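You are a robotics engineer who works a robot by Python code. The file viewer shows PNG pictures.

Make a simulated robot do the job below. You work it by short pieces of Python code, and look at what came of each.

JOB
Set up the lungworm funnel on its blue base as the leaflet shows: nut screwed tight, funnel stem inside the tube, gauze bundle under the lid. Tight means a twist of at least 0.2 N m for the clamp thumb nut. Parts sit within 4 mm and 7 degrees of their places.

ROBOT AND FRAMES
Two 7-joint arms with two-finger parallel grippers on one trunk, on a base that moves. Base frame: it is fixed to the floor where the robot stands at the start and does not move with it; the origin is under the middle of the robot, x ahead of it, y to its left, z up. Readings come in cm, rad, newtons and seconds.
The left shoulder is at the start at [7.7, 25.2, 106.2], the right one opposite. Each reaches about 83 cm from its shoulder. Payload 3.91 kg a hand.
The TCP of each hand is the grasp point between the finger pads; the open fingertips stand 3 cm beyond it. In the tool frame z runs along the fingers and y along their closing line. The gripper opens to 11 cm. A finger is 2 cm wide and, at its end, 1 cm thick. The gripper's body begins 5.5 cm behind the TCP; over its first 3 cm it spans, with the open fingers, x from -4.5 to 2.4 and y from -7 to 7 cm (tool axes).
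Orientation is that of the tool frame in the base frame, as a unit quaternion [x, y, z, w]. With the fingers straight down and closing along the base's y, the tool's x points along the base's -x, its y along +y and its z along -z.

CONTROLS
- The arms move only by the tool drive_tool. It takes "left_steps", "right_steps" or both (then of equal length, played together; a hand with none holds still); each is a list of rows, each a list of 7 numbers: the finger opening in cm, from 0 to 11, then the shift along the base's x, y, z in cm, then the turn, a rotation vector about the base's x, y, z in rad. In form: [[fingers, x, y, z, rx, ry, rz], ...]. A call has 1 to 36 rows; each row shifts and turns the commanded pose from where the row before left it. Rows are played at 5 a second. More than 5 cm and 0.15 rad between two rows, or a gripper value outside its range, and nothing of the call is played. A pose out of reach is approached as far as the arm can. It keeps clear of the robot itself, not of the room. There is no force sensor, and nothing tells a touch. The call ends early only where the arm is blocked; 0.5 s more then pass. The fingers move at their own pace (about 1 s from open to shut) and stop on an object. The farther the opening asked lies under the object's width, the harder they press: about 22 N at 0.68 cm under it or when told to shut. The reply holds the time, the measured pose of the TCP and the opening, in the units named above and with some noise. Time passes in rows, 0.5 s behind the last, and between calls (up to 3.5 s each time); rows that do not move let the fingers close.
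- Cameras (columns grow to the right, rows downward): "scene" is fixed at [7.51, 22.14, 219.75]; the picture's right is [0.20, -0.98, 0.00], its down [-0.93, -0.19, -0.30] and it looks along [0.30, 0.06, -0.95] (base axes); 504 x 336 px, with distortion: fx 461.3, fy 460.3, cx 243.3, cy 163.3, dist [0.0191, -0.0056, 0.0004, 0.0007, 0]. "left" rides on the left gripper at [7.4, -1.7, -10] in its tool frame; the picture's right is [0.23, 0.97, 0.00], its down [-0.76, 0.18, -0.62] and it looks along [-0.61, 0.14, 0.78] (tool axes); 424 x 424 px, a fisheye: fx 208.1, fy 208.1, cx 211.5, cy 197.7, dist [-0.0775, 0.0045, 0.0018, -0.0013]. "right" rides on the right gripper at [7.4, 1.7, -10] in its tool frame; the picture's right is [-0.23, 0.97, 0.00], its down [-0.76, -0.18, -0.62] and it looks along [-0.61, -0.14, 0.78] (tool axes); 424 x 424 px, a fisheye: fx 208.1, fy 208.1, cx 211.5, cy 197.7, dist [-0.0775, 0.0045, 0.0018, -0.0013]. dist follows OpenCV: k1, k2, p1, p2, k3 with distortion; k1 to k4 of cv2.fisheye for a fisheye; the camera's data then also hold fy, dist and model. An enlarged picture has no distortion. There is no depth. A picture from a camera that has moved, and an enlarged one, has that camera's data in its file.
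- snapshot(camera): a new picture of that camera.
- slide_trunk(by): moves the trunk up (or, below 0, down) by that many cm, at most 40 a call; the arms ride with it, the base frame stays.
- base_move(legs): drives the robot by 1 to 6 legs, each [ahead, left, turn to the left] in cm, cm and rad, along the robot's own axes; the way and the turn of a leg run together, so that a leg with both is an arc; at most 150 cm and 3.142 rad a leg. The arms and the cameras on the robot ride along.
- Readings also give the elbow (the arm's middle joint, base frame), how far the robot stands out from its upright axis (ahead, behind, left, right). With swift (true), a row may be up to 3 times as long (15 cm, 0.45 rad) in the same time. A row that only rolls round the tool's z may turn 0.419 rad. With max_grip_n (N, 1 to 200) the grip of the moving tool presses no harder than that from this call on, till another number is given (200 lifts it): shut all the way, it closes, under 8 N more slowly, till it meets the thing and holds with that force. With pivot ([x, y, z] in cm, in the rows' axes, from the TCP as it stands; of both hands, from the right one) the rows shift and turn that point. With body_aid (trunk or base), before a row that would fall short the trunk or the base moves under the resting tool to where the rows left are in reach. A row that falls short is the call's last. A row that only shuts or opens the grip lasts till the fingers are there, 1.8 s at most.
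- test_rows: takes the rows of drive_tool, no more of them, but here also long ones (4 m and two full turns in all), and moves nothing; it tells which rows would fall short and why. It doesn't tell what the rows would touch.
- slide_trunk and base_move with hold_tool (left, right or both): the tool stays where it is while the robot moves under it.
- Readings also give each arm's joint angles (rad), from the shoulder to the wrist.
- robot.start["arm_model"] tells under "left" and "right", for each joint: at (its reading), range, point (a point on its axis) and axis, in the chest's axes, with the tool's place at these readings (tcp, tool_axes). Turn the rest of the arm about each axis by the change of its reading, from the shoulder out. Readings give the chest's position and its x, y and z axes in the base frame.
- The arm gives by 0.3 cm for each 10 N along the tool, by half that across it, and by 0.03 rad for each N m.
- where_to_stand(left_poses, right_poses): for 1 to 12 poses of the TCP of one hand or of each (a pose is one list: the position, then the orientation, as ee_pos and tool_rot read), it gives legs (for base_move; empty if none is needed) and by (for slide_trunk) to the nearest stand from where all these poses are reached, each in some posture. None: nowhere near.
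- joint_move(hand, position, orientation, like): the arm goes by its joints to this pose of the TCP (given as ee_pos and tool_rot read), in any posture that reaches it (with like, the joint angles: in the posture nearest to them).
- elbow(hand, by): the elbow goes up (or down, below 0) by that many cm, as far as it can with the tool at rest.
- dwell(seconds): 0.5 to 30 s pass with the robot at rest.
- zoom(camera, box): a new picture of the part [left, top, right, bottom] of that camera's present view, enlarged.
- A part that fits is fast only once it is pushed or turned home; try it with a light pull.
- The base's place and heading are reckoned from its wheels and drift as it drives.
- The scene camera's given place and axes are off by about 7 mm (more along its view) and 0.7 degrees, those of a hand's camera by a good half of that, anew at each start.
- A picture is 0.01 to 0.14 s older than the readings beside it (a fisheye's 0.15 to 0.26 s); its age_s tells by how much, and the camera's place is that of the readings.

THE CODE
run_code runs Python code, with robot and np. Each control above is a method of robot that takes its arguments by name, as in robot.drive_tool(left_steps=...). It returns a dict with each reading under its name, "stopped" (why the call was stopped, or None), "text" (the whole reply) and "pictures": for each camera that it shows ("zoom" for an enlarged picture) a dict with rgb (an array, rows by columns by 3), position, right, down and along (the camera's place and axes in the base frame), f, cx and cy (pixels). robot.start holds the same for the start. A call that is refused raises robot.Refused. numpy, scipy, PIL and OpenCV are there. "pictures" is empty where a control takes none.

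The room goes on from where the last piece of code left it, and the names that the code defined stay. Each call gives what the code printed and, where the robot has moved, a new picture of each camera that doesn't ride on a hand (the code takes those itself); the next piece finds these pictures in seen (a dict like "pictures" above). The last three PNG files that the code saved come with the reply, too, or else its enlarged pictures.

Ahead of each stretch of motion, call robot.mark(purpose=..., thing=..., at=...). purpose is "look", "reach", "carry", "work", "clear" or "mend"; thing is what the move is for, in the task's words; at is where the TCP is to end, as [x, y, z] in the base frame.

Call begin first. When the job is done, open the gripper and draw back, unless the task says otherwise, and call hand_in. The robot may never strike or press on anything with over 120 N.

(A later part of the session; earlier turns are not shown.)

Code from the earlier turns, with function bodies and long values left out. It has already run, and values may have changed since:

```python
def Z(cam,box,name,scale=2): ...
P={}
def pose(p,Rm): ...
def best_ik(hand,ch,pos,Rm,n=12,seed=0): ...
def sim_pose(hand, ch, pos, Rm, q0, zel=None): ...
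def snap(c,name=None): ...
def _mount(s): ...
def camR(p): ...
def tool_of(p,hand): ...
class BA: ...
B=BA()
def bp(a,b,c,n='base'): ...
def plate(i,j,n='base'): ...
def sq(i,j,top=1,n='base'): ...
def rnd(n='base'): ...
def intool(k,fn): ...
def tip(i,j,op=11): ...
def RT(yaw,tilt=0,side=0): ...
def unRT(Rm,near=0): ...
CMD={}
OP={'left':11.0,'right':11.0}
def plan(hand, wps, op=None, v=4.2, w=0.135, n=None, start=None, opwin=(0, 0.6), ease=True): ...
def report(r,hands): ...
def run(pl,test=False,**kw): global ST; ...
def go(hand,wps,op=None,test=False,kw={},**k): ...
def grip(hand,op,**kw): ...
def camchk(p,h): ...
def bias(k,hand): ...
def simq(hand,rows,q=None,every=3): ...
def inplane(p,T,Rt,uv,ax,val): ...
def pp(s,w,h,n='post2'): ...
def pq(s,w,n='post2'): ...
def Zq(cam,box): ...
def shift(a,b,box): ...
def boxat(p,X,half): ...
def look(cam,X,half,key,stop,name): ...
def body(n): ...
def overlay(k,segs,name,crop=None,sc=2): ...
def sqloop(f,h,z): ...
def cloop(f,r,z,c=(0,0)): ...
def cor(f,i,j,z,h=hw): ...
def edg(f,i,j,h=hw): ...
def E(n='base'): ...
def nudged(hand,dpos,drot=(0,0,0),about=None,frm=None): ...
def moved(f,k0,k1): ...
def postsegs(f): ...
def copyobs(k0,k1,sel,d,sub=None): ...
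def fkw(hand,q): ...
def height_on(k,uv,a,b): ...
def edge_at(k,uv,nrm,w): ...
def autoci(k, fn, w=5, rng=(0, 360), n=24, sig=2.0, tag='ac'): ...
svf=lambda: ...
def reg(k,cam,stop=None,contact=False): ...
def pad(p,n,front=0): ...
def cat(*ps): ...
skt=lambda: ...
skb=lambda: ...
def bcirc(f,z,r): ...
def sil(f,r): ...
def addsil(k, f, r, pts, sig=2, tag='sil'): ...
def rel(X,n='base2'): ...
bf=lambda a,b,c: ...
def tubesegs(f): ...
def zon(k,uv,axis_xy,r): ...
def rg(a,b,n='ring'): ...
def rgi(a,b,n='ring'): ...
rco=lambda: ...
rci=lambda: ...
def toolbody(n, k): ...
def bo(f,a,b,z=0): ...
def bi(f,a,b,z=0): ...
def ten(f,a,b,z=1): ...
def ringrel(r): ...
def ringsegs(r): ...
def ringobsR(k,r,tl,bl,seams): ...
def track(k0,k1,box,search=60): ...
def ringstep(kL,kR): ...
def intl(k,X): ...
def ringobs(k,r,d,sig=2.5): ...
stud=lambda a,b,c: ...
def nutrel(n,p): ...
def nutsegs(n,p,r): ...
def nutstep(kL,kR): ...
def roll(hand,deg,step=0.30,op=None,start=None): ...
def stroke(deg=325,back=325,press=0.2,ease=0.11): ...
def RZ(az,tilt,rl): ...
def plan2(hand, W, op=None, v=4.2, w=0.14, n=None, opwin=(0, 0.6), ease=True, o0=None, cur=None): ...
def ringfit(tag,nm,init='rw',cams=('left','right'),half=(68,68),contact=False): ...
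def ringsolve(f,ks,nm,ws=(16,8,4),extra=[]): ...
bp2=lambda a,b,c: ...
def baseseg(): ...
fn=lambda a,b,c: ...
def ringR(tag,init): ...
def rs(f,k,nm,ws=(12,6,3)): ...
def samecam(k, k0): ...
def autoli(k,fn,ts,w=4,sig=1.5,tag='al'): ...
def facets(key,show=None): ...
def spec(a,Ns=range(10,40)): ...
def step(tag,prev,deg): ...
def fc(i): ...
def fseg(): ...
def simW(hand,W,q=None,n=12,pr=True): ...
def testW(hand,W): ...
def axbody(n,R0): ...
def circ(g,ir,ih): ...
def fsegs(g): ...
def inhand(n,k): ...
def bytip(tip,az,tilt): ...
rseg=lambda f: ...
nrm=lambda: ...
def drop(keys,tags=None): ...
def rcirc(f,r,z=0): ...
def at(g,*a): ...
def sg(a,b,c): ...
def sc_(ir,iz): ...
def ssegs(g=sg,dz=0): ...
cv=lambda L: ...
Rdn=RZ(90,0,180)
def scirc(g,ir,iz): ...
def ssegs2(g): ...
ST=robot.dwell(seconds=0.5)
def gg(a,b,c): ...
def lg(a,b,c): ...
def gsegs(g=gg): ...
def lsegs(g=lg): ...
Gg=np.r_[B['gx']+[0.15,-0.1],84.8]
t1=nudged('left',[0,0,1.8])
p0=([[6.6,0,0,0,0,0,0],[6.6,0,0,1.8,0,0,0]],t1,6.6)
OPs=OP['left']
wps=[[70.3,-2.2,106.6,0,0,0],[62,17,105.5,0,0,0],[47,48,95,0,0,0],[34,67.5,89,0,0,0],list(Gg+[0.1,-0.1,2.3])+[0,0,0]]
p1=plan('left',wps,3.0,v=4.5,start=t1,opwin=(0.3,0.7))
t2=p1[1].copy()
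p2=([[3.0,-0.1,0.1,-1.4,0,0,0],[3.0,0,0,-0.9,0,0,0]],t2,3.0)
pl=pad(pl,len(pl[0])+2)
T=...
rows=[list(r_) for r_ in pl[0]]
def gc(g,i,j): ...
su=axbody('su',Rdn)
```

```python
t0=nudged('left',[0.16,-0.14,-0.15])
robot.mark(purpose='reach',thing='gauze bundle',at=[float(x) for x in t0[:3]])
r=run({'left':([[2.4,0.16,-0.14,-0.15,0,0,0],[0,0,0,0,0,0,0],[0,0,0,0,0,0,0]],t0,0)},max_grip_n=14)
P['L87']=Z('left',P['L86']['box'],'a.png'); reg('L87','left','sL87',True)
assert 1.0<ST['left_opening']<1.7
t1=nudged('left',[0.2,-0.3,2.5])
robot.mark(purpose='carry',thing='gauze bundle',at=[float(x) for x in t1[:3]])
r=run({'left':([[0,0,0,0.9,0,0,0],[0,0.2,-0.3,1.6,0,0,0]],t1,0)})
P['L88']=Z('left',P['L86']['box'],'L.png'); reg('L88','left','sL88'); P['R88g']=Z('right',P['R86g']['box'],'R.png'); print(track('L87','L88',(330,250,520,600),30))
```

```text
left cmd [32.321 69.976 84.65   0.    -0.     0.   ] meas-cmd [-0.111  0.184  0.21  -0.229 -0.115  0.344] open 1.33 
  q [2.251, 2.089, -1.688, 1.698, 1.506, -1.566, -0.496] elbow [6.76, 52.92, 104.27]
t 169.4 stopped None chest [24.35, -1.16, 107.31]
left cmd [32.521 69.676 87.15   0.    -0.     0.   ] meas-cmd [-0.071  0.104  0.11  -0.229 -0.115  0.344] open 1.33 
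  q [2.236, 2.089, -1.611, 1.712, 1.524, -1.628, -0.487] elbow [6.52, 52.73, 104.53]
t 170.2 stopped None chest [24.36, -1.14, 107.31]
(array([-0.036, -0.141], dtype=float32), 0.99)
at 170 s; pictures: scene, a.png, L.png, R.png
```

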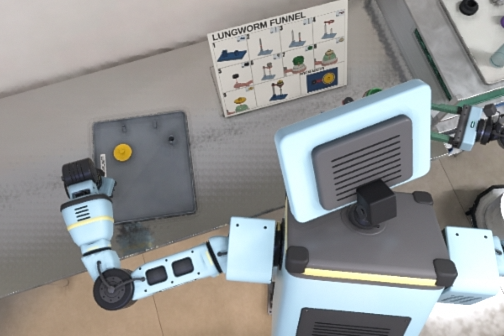

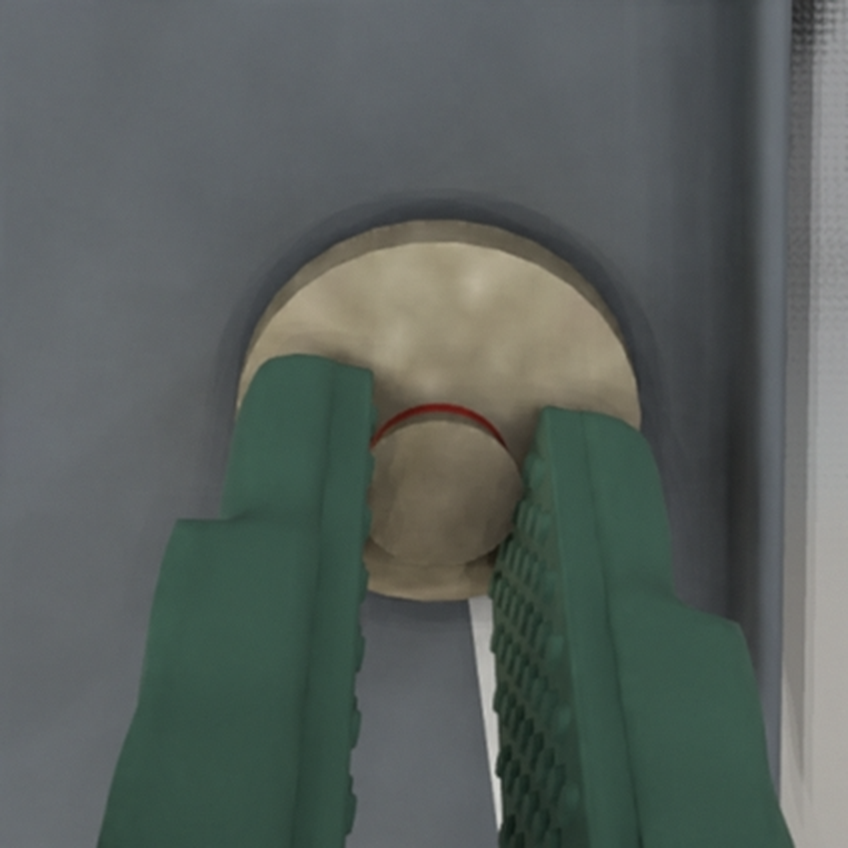

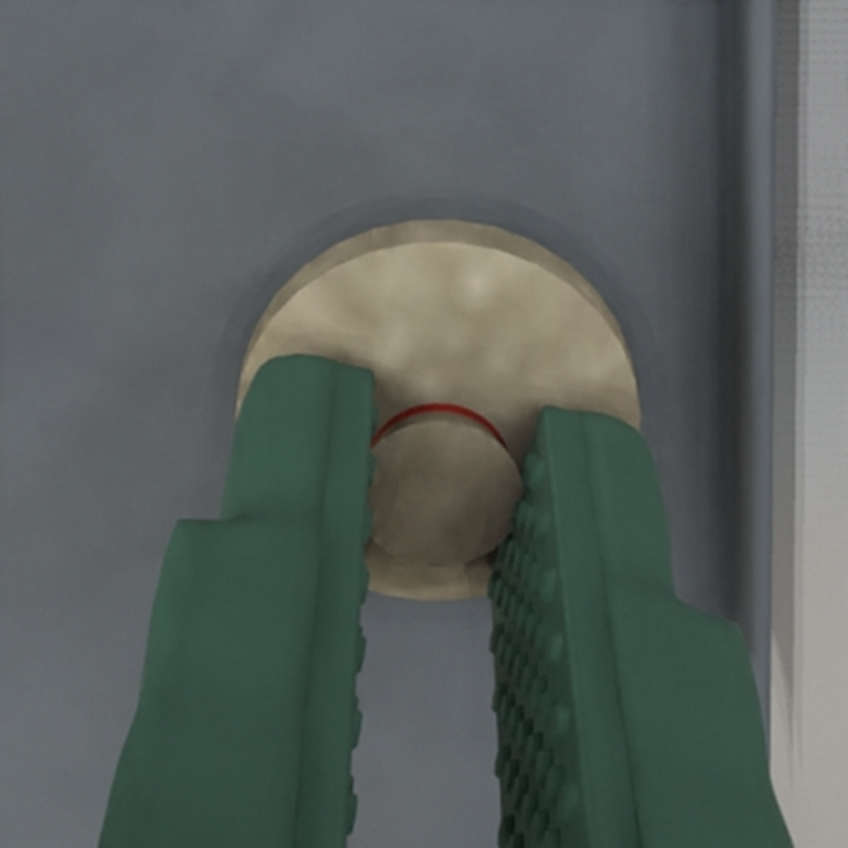

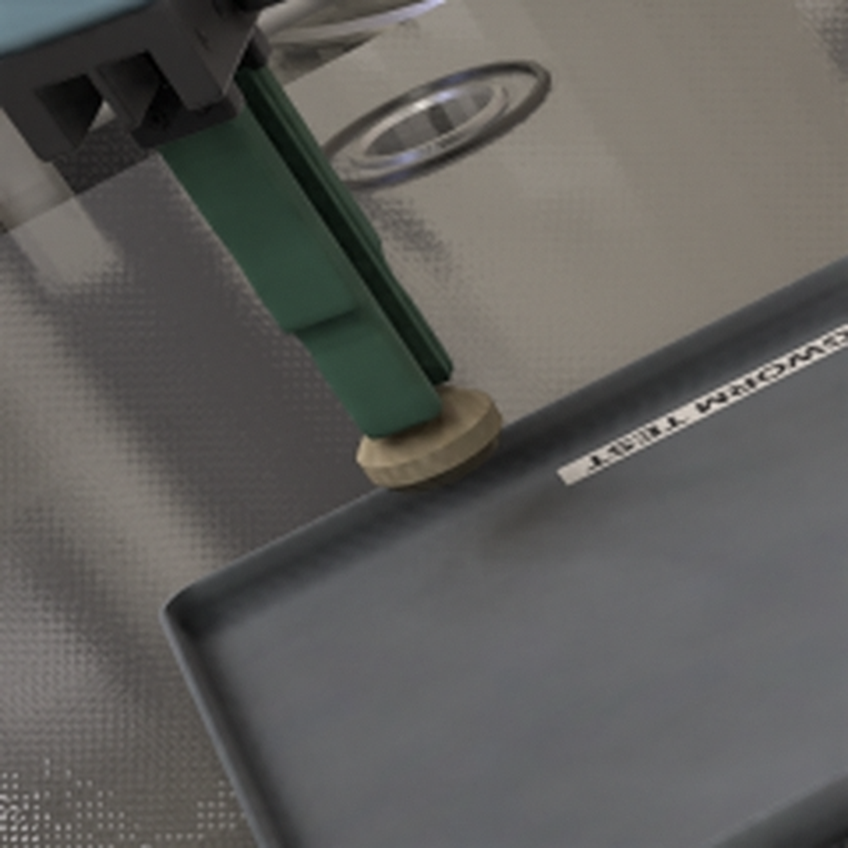

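```python
H=np.array([70.98,-3.98,106.8])
wps=[[35,65.5,90,0,0,0],[47,47,96,0,0,0],[62,17,106.3,0,0,0],[69.5,-0.3,107.5,0,0,0],list(H)+[0,0,0]]
pl=plan('left',wps,0,v=4.1); pl=pad(pl,len(pl[0])+3)
run({'left':pl},test=True)
robot.mark(purpose='carry',thing='gauze bundle',at=[float(x) for x in H])
r=run({'left':pl})
P['L89g']=Z('left',P['L86']['box'],'t.png'); reg('L89g','left','sL89'); print(track('L87','L89g',(380,400,510,570),30))
P['L89']=Z('left',[150,100,270,220],'L.png'); reg('L89','left','sL89'); P['R89']=Z('right',P['R83']['box'],'R.png'); reg('R89','right','sR89')
B.add('gh',[0,0,2.53,0,0],[.2,.1,.15,.02,.02]); gh0=inhand('gh','L89')
def flipg(g,top): return lambda a,b,c:g(a,b,top()-c)
ghf=flipg(gh0,lambda:B['gd'][1])
for k in('L89','R89'): overlay(k,gsegs(ghf)+ssegs2(su)[:4],k[0]+'.png')
```

```text
[26] every row is in reach
left cmd [ 70.98  -3.98 106.8    0.     0.     0.  ] meas-cmd [ 0.09   0.26   0.25  -0.229  0.    -0.115] open 1.32 
  q [2.51, -0.096, -1.484, 1.038, 1.874, -1.796, 1.079] elbow [54.42, 21.1, 118.14]
t 175.5 stopped None chest [24.44, -1.05, 107.11]
(array([ 0.779, -0.037], dtype=float32), 0.82)
at 176 s; pictures: scene, t.png, L.png, R.png
```

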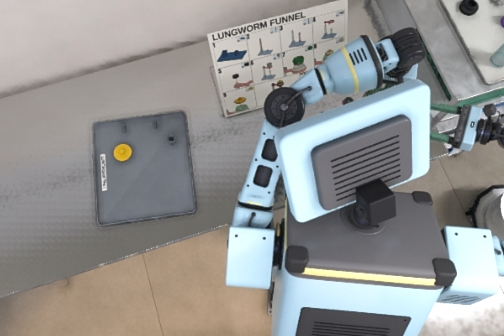

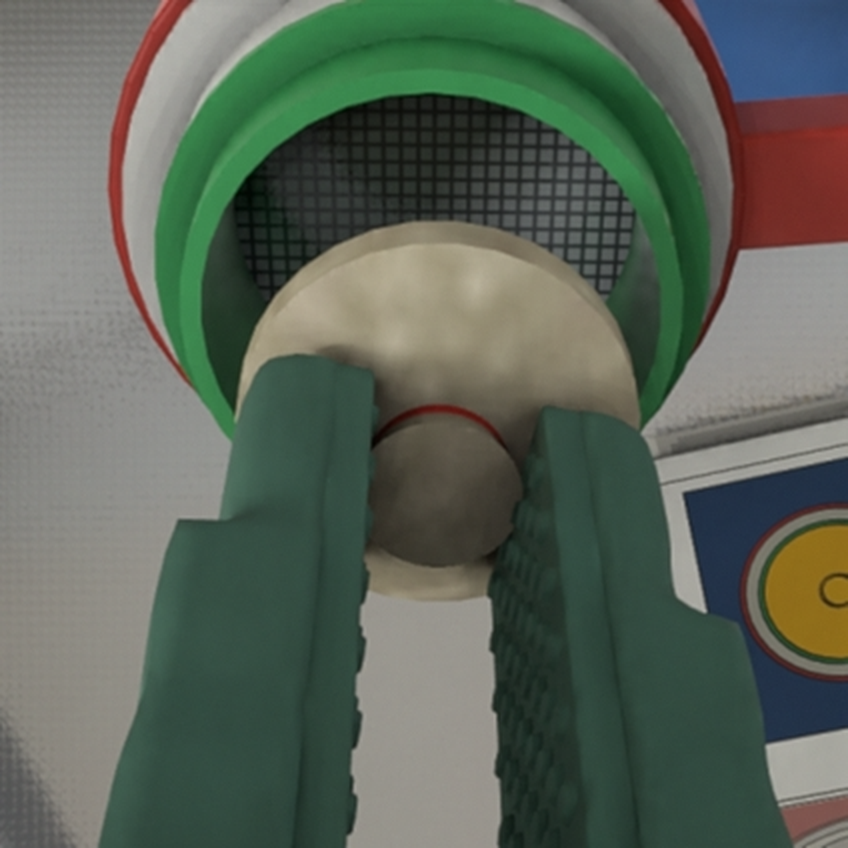

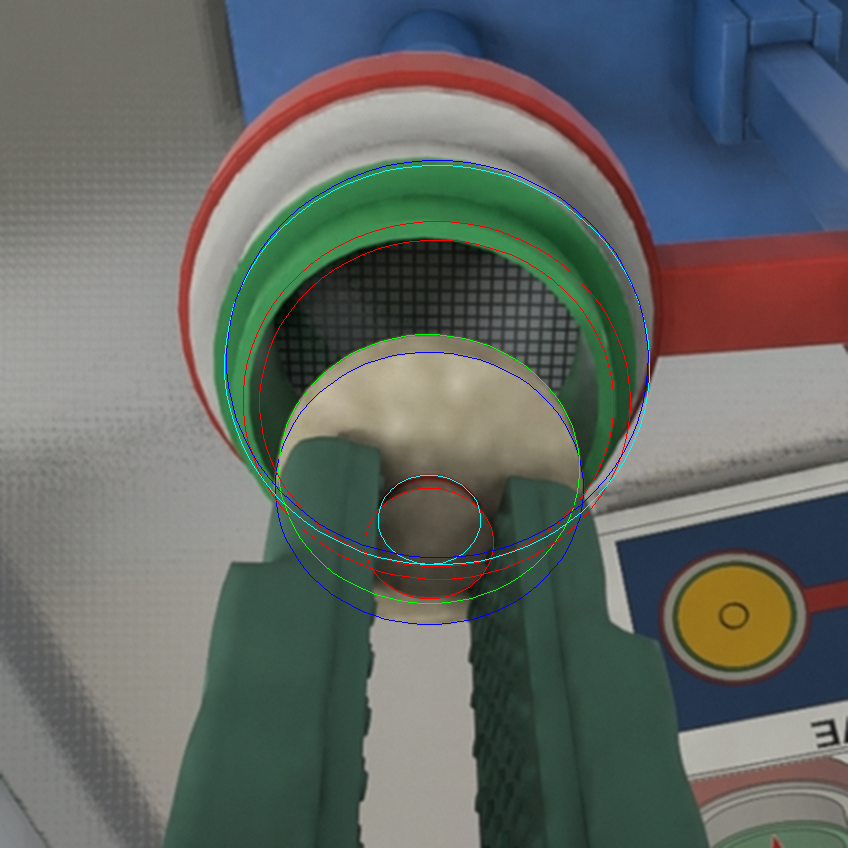

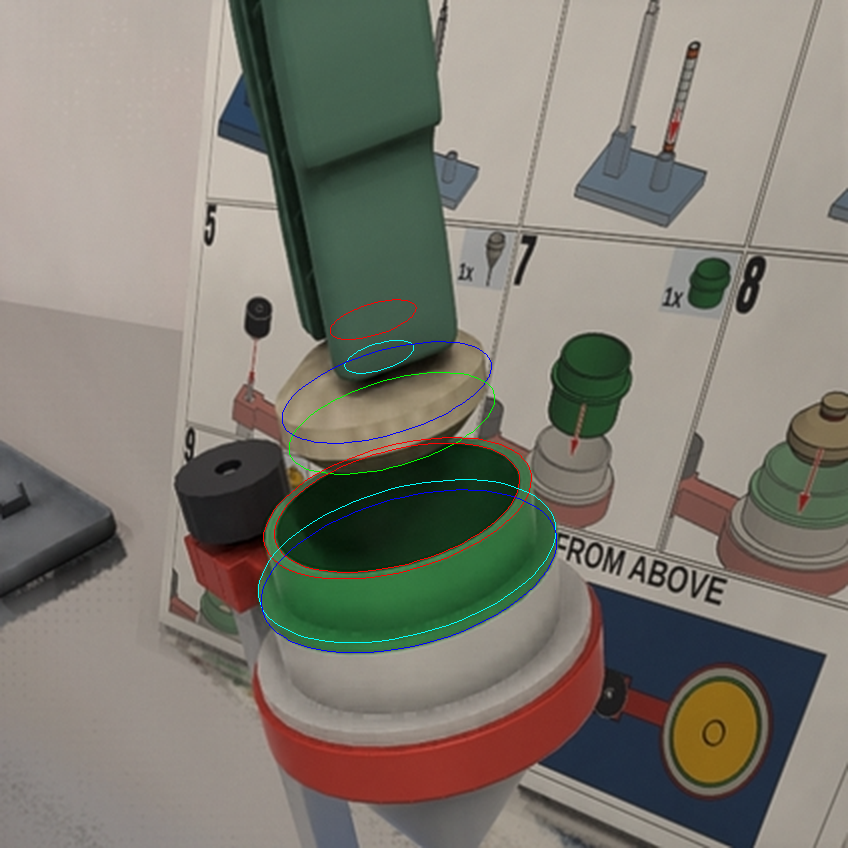

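```python
drop(['R86']); B.par['su'][1][:]=[70.83,-3.9,101.37,0,0]; B.par['sL89'][2][:]=[.2]*3+[.002]*3
B.ci('L89',scirc(su,1,2),[(425,238),(250,400),(600,400),(310,281),(545,285)],2,'i')
B.ci('R89',gc(ghf,4,6),[(330,461),(420,441),(470,412)],2,'gb'); B.ci('R89',gc(ghf,4,5),[(276,405),(487,347)],2,'gs')
autoci('R89',scirc(su,1,2),4,(-20,200),n=36,tag='i'); autoci('L89g',gc(ghf,4,5),5,(215,335),tag='s'); autoci('L89g',gc(ghf,0,1),5,(40,140),tag='k')
fr=['su','gh','sL89','sR89']; B.solve(fr)
for w in(4,3):
    autoci('L89',scirc(su,1,2),w,(165,375),n=36,tag='i'); autoci('L89g',gc(ghf,4,5),w,(215,335),n=36,tag='s'); autoci('R89',gc(ghf,4,6),w,(30,140),n=36,tag='gb'); B.solve(fr)
B.show(*fr); print('gauze foot - sieve top',B.sd(lambda:ghf(0,0,80.2)-su(0,0,0)),bias('L89','left'))
for k in('L89','R89'): overlay(k,gsegs(ghf)+ssegs2(su)[:4]+[(cloop(su,2.39,3.0),'yellow')],k[0]+'.png',sc=4,crop=(200,200,640,660))
```

```text
rms 0.52 48
rms 0.26 70
rms 0.27 70
su [ 70.8445  -3.8464 101.3454   0.0036   0.008 ] +- [0.068 0.095 0.063 0.006 0.006]
gh [-0.0118 -0.0003  2.5818  0.0103 -0.0084] +- [0.019 0.013 0.035 0.016 0.015]
sL89 [-0.0148  0.0793  0.2645  0.0003  0.0005  0.0004] +- [0.069 0.095 0.07  0.002 0.002 0.002]
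sR89 [ 0.0925 -0.1501  0.114  -0.0008 -0.0002 -0.0007] +- [0.063 0.065 0.058 0.001 0.001 0.001]
gauze foot - sieve top (array([0.119, 0.084, 1.202]), array([0.022, 0.026, 0.03 ])) [-0.045  0.246  0.344 -0.17  -0.008 -0.088]
at 176 s; pictures: L.png, R.png
```

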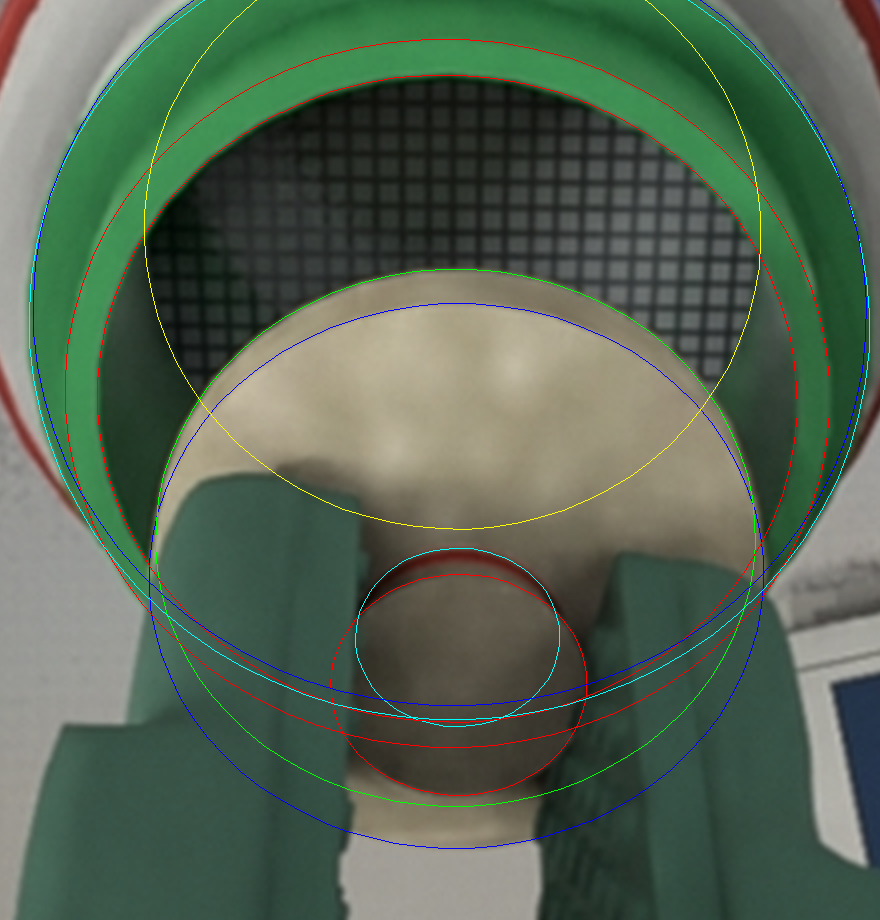

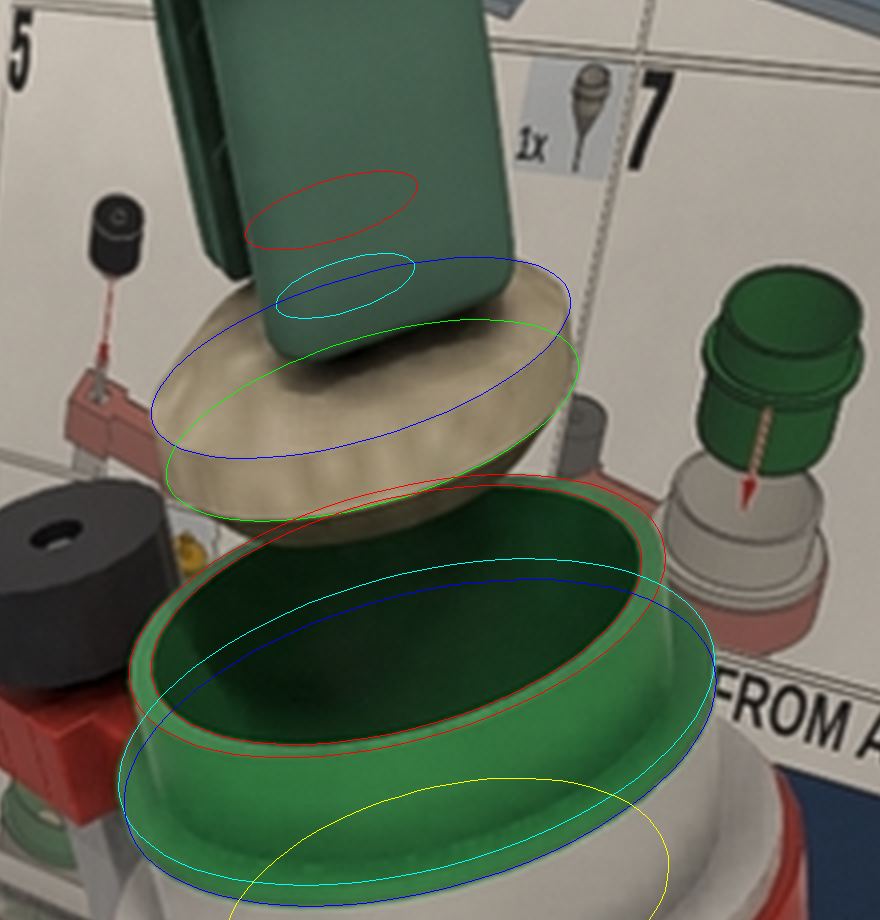

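```python
rows=[[0,-0.12,-0.09,-0.6,0,0,0],[0,0,0,-1.2,0,0,0],[0,0,0,-1.2,0,0,0],[0,0,0,-0.7,0,0,0],[0,0,0,-0.3,0,0,0],[0,0,0,0,0,0,0],[0,0,0,0,0,0,0]]
t0=CMD['left'].copy(); t0[:3]+=np.array(rows)[:,1:4].sum(0)
robot.mark(purpose='carry',thing='gauze bundle',at=[float(x) for x in t0[:3]])
r=run({'left':(rows,t0,0)})
P['L90g']=Z('left',P['L86']['box'],'t.png'); print(track('L89g','L90g',(380,400,510,570),30))
P['L90']=Z('left',[150,110,270,230],'L.png'); reg('L90','left','sL90',True); P['R90']=Z('right',P['R83']['box'],'R.png'); reg('R90','right','sR90')
ghf2=flipg(inhand('gh','L90'),lambda:B['gd'][1]); B.par['sL90'][2][:]=[.2]*3+[.0015]*3
for w in(14,6,3):
    autoci('L90',scirc(su,1,2),w,(170,370),n=36,tag='i'); B.solve(['sL90'],show=5)
print('gauze foot - sieve top',ghf2(0,0,80.2)-su(0,0,0),bias('L90','left'))
for k in('L90','R90'): overlay(k,gsegs(ghf2)+ssegs2(su)[:4]+[(cloop(su,2.39,3.0),'yellow')],k[0]+'.png')
```

```text
left cmd [ 70.86  -4.07 102.8    0.     0.     0.  ] meas-cmd [-0.05   0.2    0.09  -0.229  0.    -0.115] open 1.32 
  q [2.442, -0.065, -1.524, 1.141, 1.843, -1.719, 1.127] elbow [55.26, 22.12, 116.43]
t 177.0 stopped None chest [24.41, -1.13, 107.42]
(array([-0.282,  0.929], dtype=float32), 0.76)
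rms 0.34 20
rms 0.5 21
rms 0.13 20
gauze foot - sieve top [-0.131 -0.089 -2.926] [-0.172  0.164  0.216 -0.22  -0.043 -0.105]
at 177 s; pictures: scene, t.png, L.png, R.png
```

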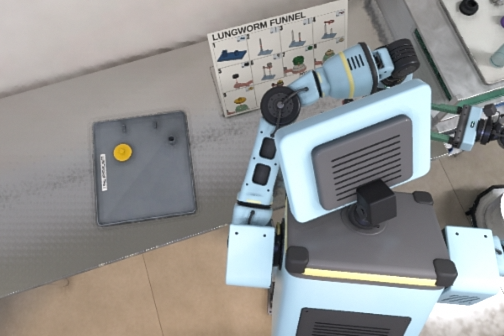

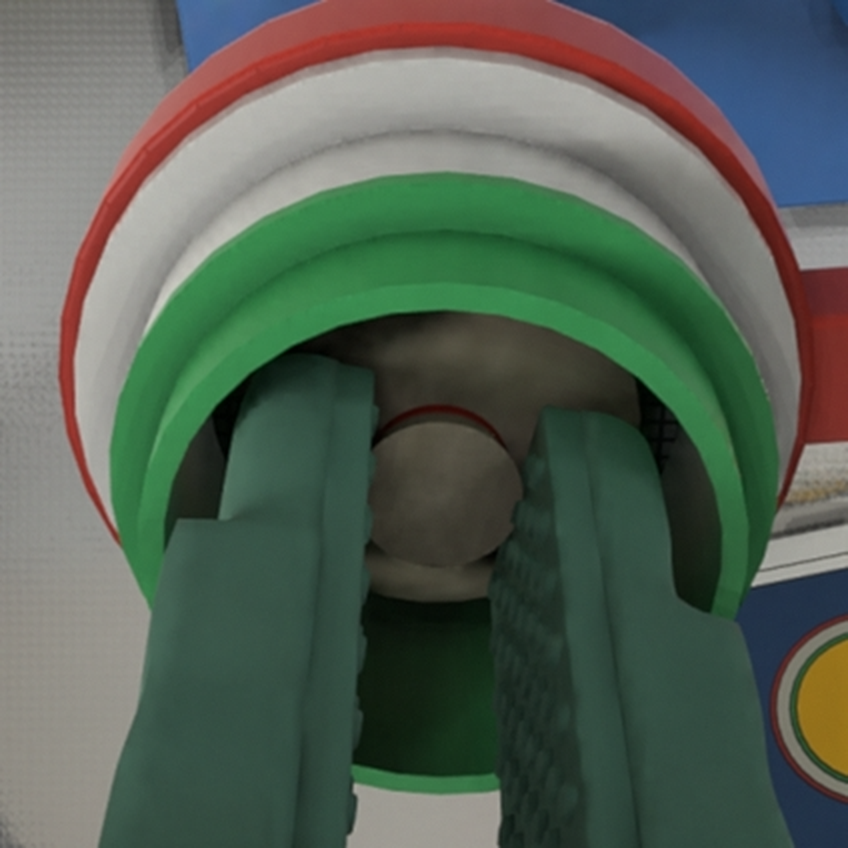

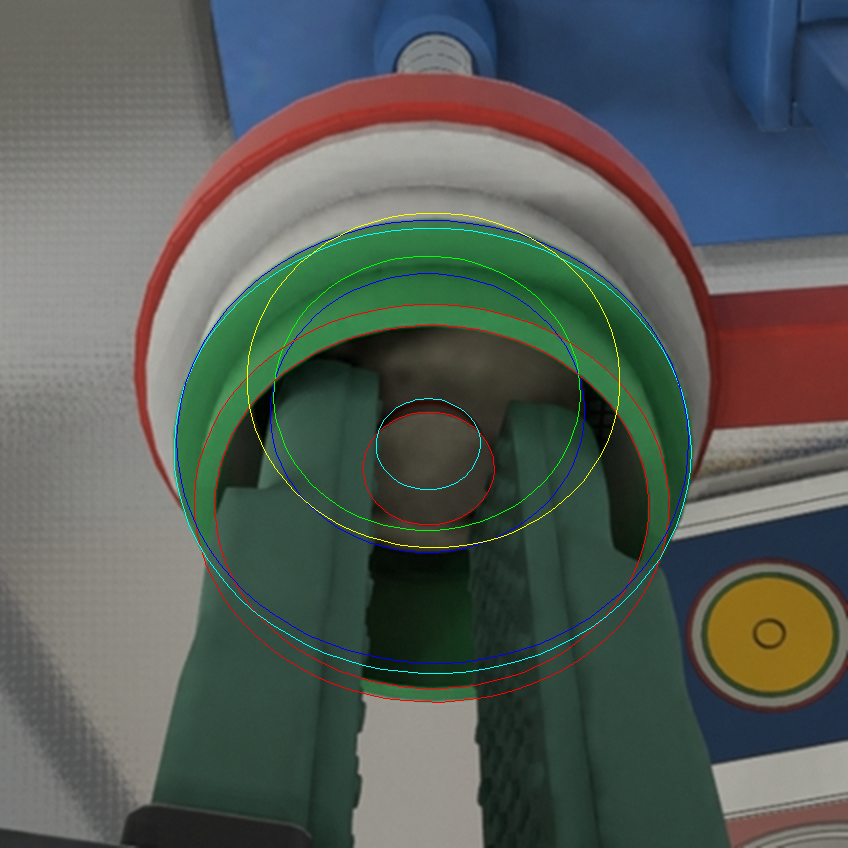

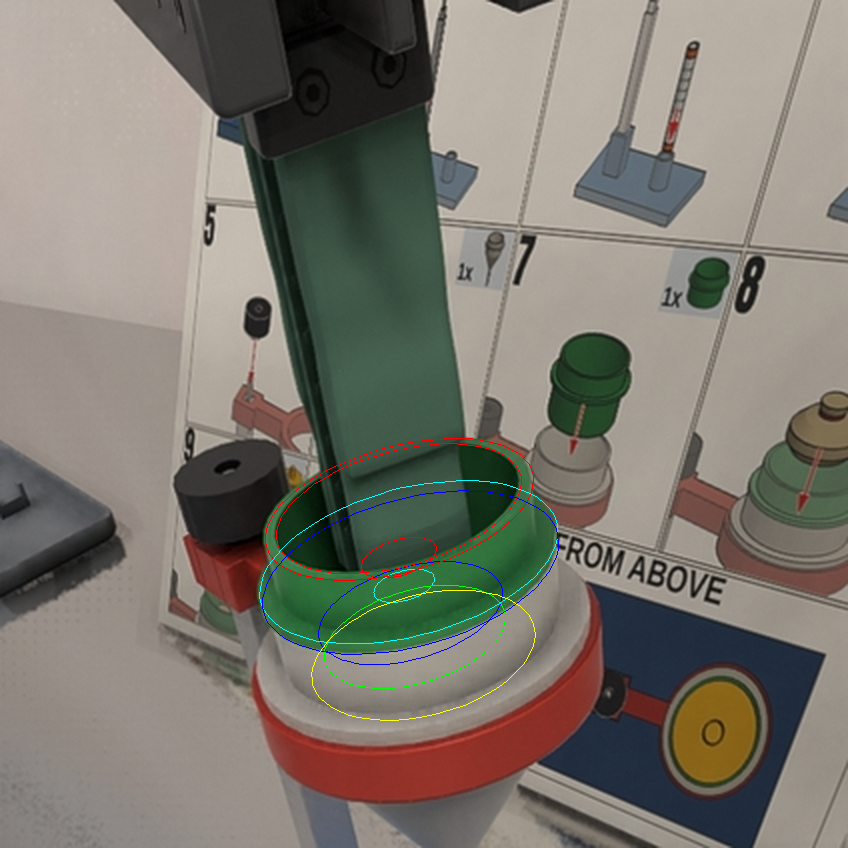

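```python
t0=nudged('left',[0.11,0.07,-0.08])
r=run({'left':([[0,0.11,0.07,-0.08,0,0,0],[0,0,0,0,0,0,0]],t0,0)})
t1=nudged('left',[0,0,3.0])
robot.mark(purpose='clear',thing='gauze bundle',at=[float(x) for x in t1[:3]])
r=run({'left':([[2.0,0,0,0,0,0,0],[2.0,0,0,1.2,0,0,0],[2.0,0,0,1.8,0,0,0],[2.0,0,0,0,0,0,0],[2.0,0,0,0,0,0,0]],t1,2.0)},max_grip_n=200)
P['L91']=Z('left',[160,115,260,215],'L.png'); reg('L91','left','sL91'); P['R91']=Z('right',P['R83']['box'],'R.png'); reg('R91','right','sR91')
```

```text
left cmd [ 70.97  -4.   102.72   0.    -0.     0.  ] meas-cmd [-0.15   0.13   0.17  -0.229  0.    -0.115] open 1.32 
  q [2.442, -0.065, -1.524, 1.141, 1.843, -1.719, 1.127] elbow [55.26, 22.12, 116.43]
t 177.5 stopped None chest [24.41, -1.13, 107.42]
left cmd [ 70.97  -4.   105.72   0.    -0.     0.  ] meas-cmd [-0.06   0.13   0.22  -0.229  0.    -0.115] open 1.95 
  q [2.48, -0.082, -1.489, 1.08, 1.857, -1.773, 1.1] elbow [54.78, 21.33, 117.82]
t 179.1 stopped None chest [24.42, -1.13, 107.41]
at 179 s; pictures: scene, L.png, R.png
```

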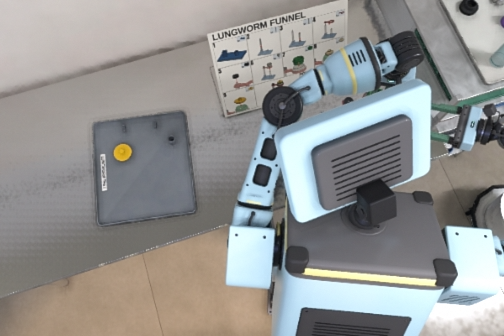

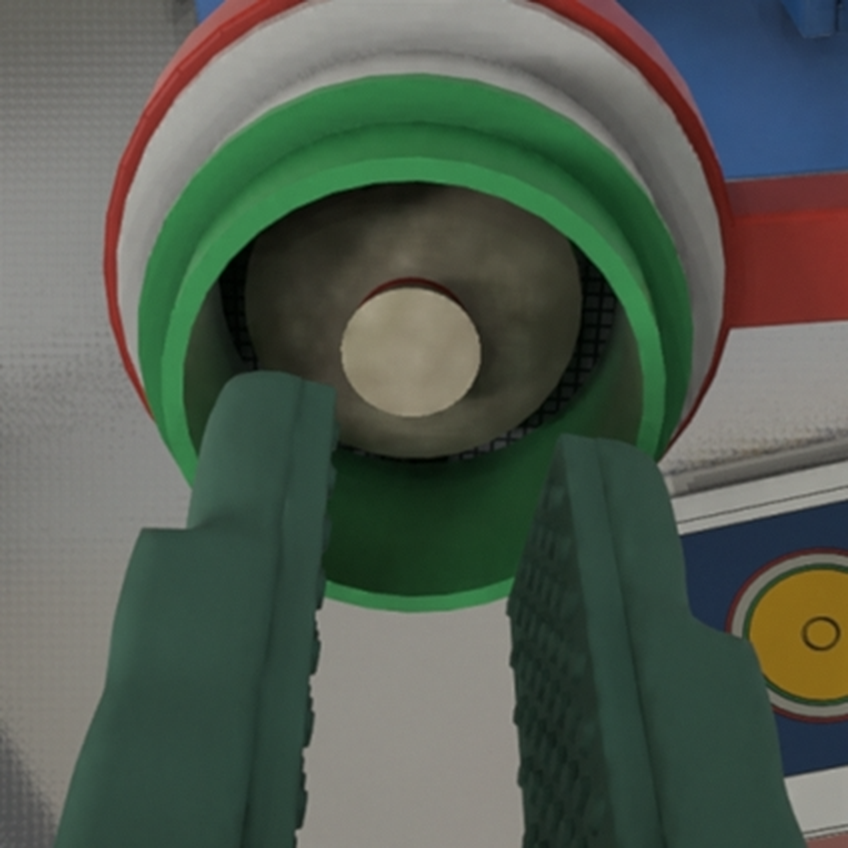

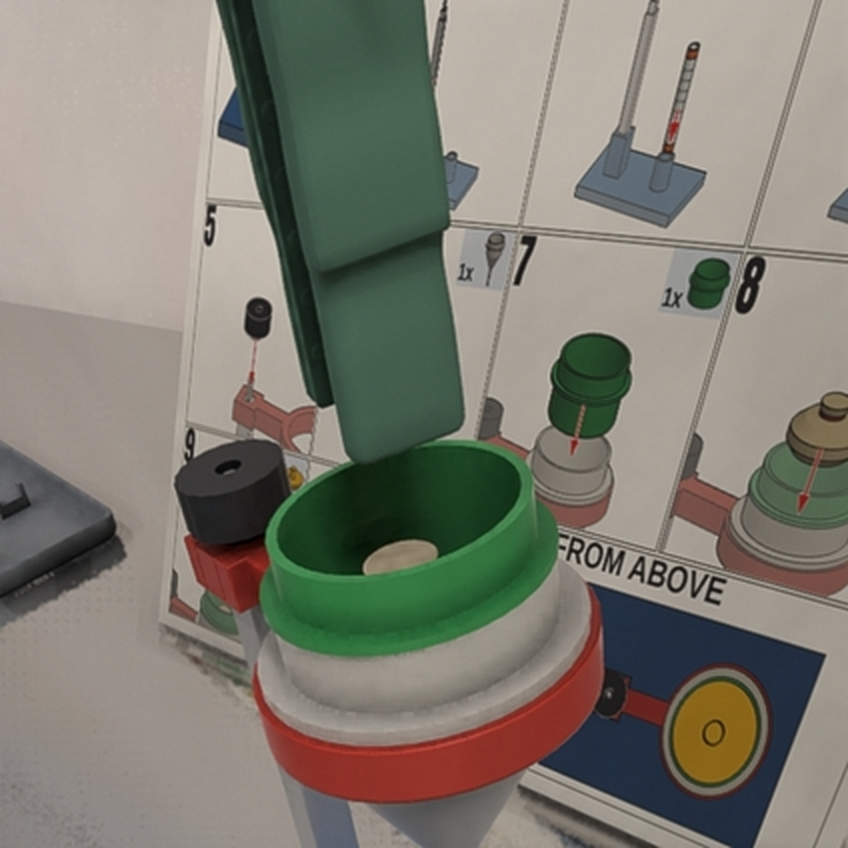

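```python
drop(['L89','R89','L89g','L90'])
B.add('gu',[70.84,-3.85,100.4,0,0],[.2,.2,.15,.02,.02]); gu=flipg(axbody('gu',Rdn),lambda:B['gd'][1]); B.par['sL91'][2][:]=[.2]*3+[.0015]*3
B.ci('L91',scirc(su,1,2),[(415,181),(183,385),(643,385),(420,597)],2,'i'); B.ci('L91',gc(gu,0,1),[(412,288),(342,352),(481,352),(412,416)],2,'k'); B.ci('L91',gc(gu,4,5),[(245,300),(581,300),(415,458)],2,'s')
B.ci('R91',gc(gu,0,1),[(364,567),(405,541),(438,550)],2,'k'); autoci('R91',scirc(su,1,2),4,(100,400),tag='i'); B.solve(['gu','sL91','sR91']); print('knob top - sieve top',gu(0,0,B['gd'][1])-su(0,0,0),B['gu'][3:])
Lg=np.r_[B['lx']+[0.28,-0.2],84.4]
wps=[[69.8,-1.0,106.3,0,0,0],[62,17,105,0,0,0],[52,48,95,0,0,0],[48,65.8,89,0,0,0],list(Lg+[0.03,-0.12,2.5])+[0,0,0]]
p1=plan('left',wps,3.2,v=4.5,opwin=(0.1,0.25))
t2=p1[1].copy(); t2[:3]=Lg; p2=([[3.2,-0.03,0.12,-1.5,0,0,0],[3.2,0,0,-1.0,0,0,0]],t2,3.2)
pl=cat(p1,p2); pl=pad(pl,len(pl[0])+2); print([round(r_[0],2) for r_ in pl[0]])
run({'left':pl},test=True)
robot.mark(purpose='reach',thing='lid',at=[float(x) for x in Lg])
r=run({'left':pl})
look('left',np.r_[B['lx'],81.5],58,'L92','sL92','L.png'); overlay('L92',lsegs(),'L.png'); look('right',np.r_[B['lx'],82.5],12,'R92l','sR92','R.png')
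```

```text
rms 0.23 33
knob top - sieve top [-0.114 -0.052 -0.982] [0.002 0.004]
[2.0, 2.0, 2.4, 2.8, 3.2, 3.2, 3.2, 3.2, 3.2, 3.2, 3.2, 3.2, 3.2, 3.2, 3.2, 3.2, 3.2, 3.2, 3.2, 3.2, 3.2, 3.2, 3.2, 3.2]
[24] every row is in reach
left cmd [47.307 69.002 84.4    0.     0.     0.   ] meas-cmd [-0.037  0.088  0.12   0.115 -0.     0.   ] open 3.16 
  q [2.122, 1.693, -1.634, 1.496, 1.58, -1.496, -0.3] elbow [19.13, 57.16, 105.68]
t 184.0 stopped None chest [24.48, -1.06, 107.08]
at 184 s; pictures: scene, L.png, R.png
```

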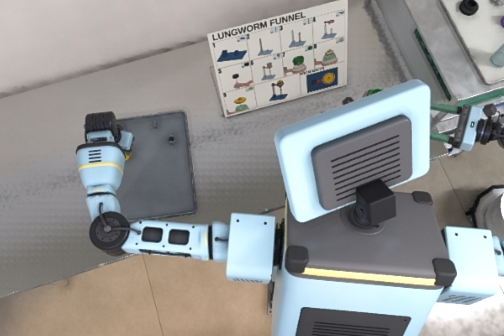

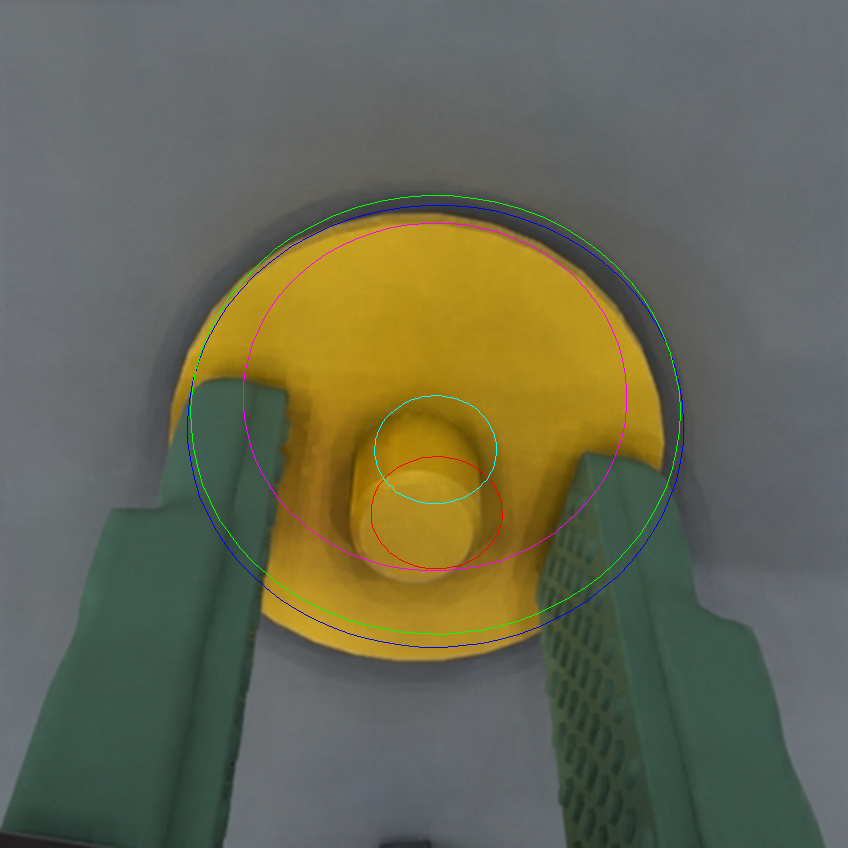

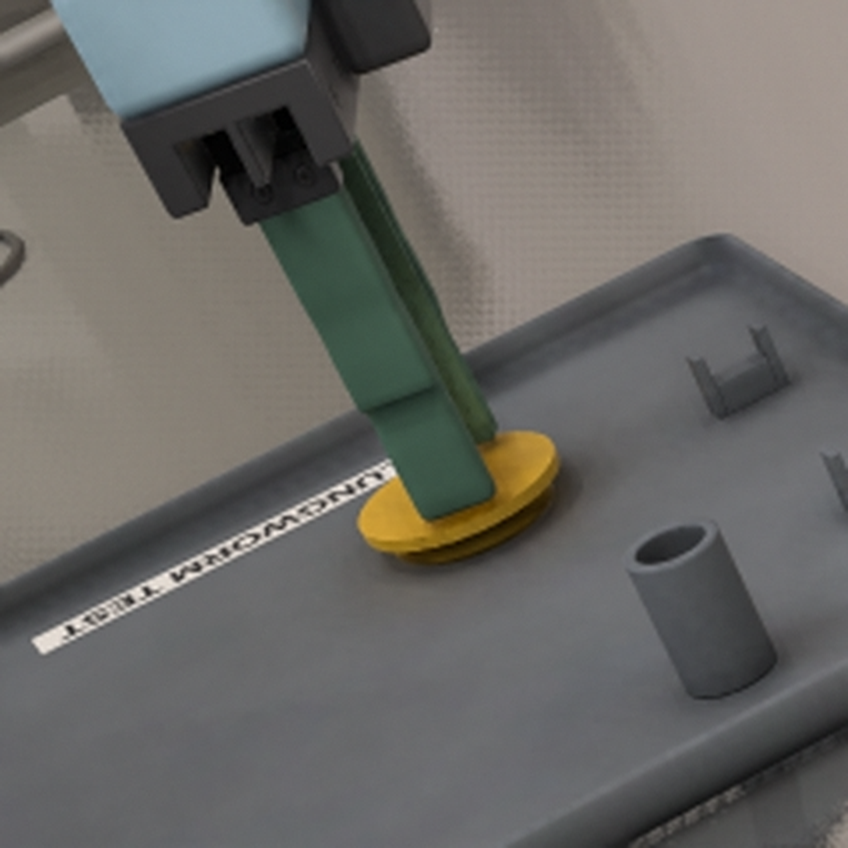

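```python
def lc(g,i,j): return lambda:(g(0,0,B['ld'][j]),g(0,0,1)-g(0,0,0),B['ld'][i])
B.par['sL92'][2][:]=[.3,.3,.12]+[.0015]*3; B.par['ld'][2][:]=[.05,.05,.06,.05,.08,.2,.05]
B.ci('L92',lc(lg,3,2),[(170,435),(663,435),(415,661),(415,223),(300,634)],2,'d'); B.ci('L92',lc(lg,3,4),[(415,213)],2,'d2'); B.ci('L92',lc(lg,0,1),[(415,582),(351,525),(481,525)],3,'k'); B.solve(['sL92','ld'])
autoci('L92',lc(lg,3,2),3,(55,125),n=48,tag='d3'); autoci('L92',lc(lg,3,4),3,(215,325),n=36,tag='d2'); B.solve(['sL92','ld']); B.show('ld')
o=intl('L92',lg(0,0,B['ld'][2])); print(o,bias('L92','left')); overlay('L92',lsegs(),'a.png')
d=RT(*CMD['left'][3:])@np.array([o[0],o[1],o[2]-3.15]); print(d); assert np.abs(d).max()<0.45
t0=nudged('left',d)
robot.mark(purpose='reach',thing='lid',at=[float(x) for x in t0[:3]])
r=run({'left':([[2.4]+[float(x) for x in d]+[0,0,0],[0,0,0,0,0,0,0],[0,0,0,0,0,0,0]],t0,0)})
P['L93']=Z('left',P['L92']['box'],'L.png'); reg('L93','left','sL93',True); P['R93l']=Z('right',P['R92l']['box'],'R.png')
```

```text
rms 0.21 9
rms 0.19 28
ld [ 0.6973 82.5114 81.1665  2.8346 80.8698  2.3    80.2   ] +- [0.02  0.043 0.044 0.024 0.053 0.2   0.05 ]
[ 0.109 -0.087  3.265] [-0.17   0.289  0.032  0.092 -0.013 -0.032]
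[-0.109 -0.087 -0.115]
left cmd [47.198 68.914 84.285  0.    -0.     0.   ] meas-cmd [ 0.002  0.116  0.195  0.229  0.115 -0.   ] open 1.27 
  q [2.121, 1.698, -1.634, 1.504, 1.58, -1.491, -0.297] elbow [18.78, 57.26, 105.89]
t 184.9 stopped None chest [24.48, -1.06, 107.08]
at 185 s; pictures: scene, a.png, L.png, R.png
```

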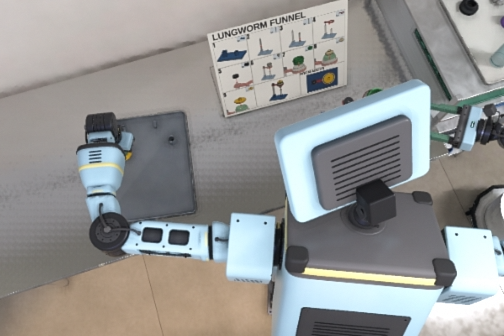

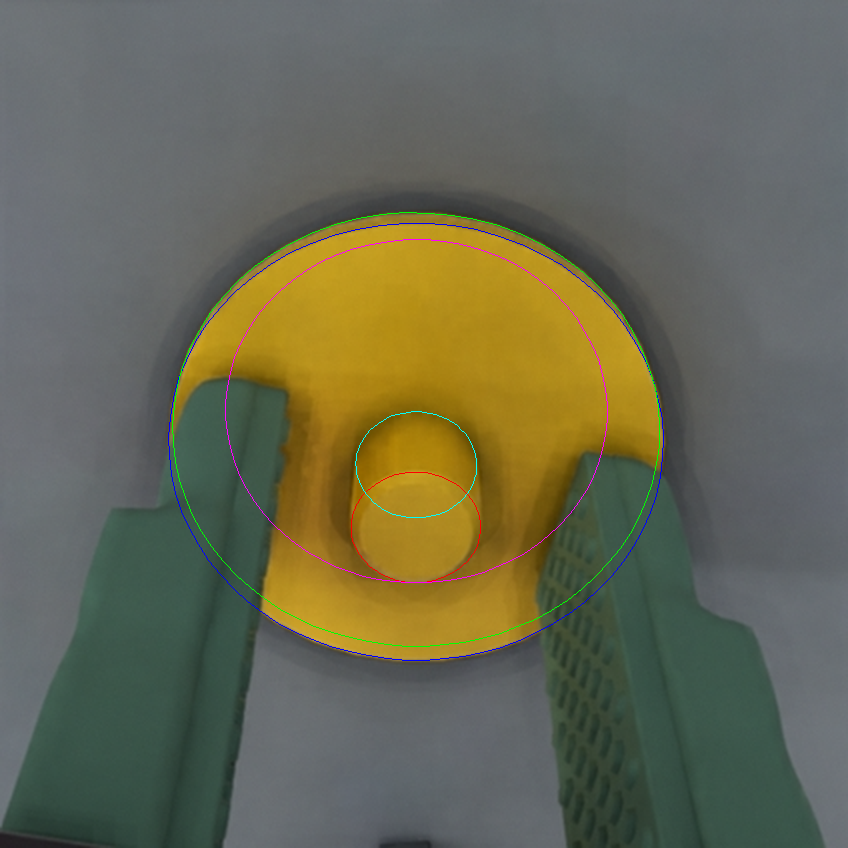

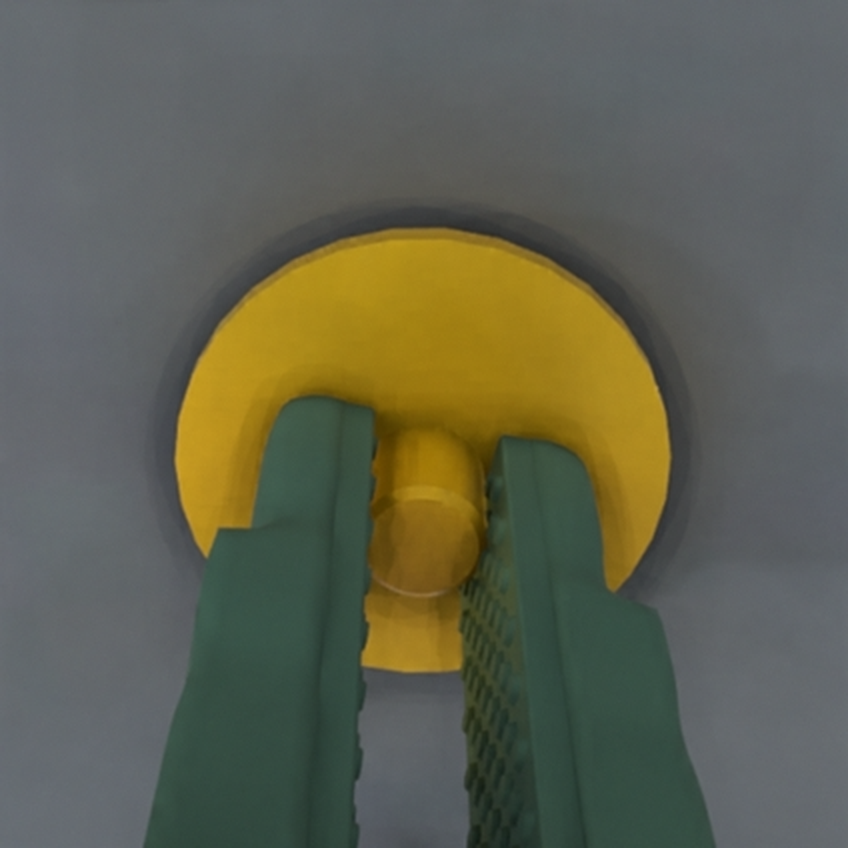

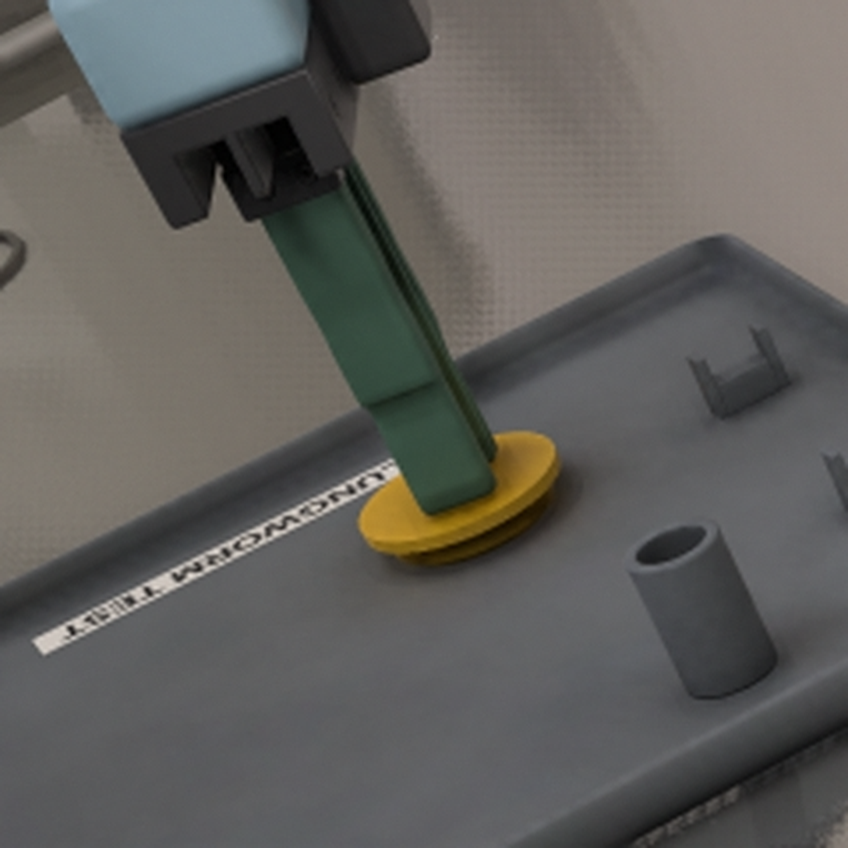

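```python
drop(['L91','R91'])
H=np.array([70.95,-4.05,106.1])
wps=[[47.25,68.6,87.2,0,0,0],[51,50,95.5,0,0,0],[62,17,105.8,0,0,0],[69.5,-0.4,106.9,0,0,0],list(H)+[0,0,0]]
pl=plan('left',wps,0,v=4.1); pl=pad(pl,len(pl[0])+3); print(np.round(pl[0][:3],2))
run({'left':pl},test=True)
robot.mark(purpose='carry',thing='lid',at=[float(x) for x in H])
r=run({'left':pl})
P['L94g']=Z('left',P['L92']['box'],'t.png'); reg('L94g','left','sL94'); print(track('L93','L94g',(360,420,500,620),30))
P['L94']=Z('left',[150,100,270,220],'L.png'); reg('L94','left','sL94'); P['R94']=Z('right',P['R83']['box'],'R.png'); reg('R94','right','sR94')
B.add('lh',[0,0,1.87,0,0],[.2,.1,.15,.015,.015]); lhf=flipg(inhand('lh','L94'),lambda:B['ld'][1])
for k in('L94','R94'): overlay(k,lsegs(lhf)+ssegs2(su)[:4],k[0]+'.png')
```

```text
[[ 0.    0.03 -0.18  2.22  0.    0.    0.  ]
 [ 0.    0.33 -1.85  3.    0.    0.    0.  ]
 [ 0.    0.66 -3.53  1.86  0.    0.    0.  ]]
[25] every row is in reach
left cmd [ 70.95  -4.05 106.1    0.     0.     0.  ] meas-cmd [-0.02   0.06  -0.24   0.229 -0.     0.   ] open 1.27 
  q [2.478, -0.091, -1.48, 1.068, 1.85, -1.78, 1.105] elbow [54.91, 21.17, 118.03]
t 190.0 stopped None chest [24.41, -1.11, 107.26]
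(array([ 0.676, -0.964], dtype=float32), 0.87)
at 190 s; pictures: scene, t.png, L.png, R.png
```

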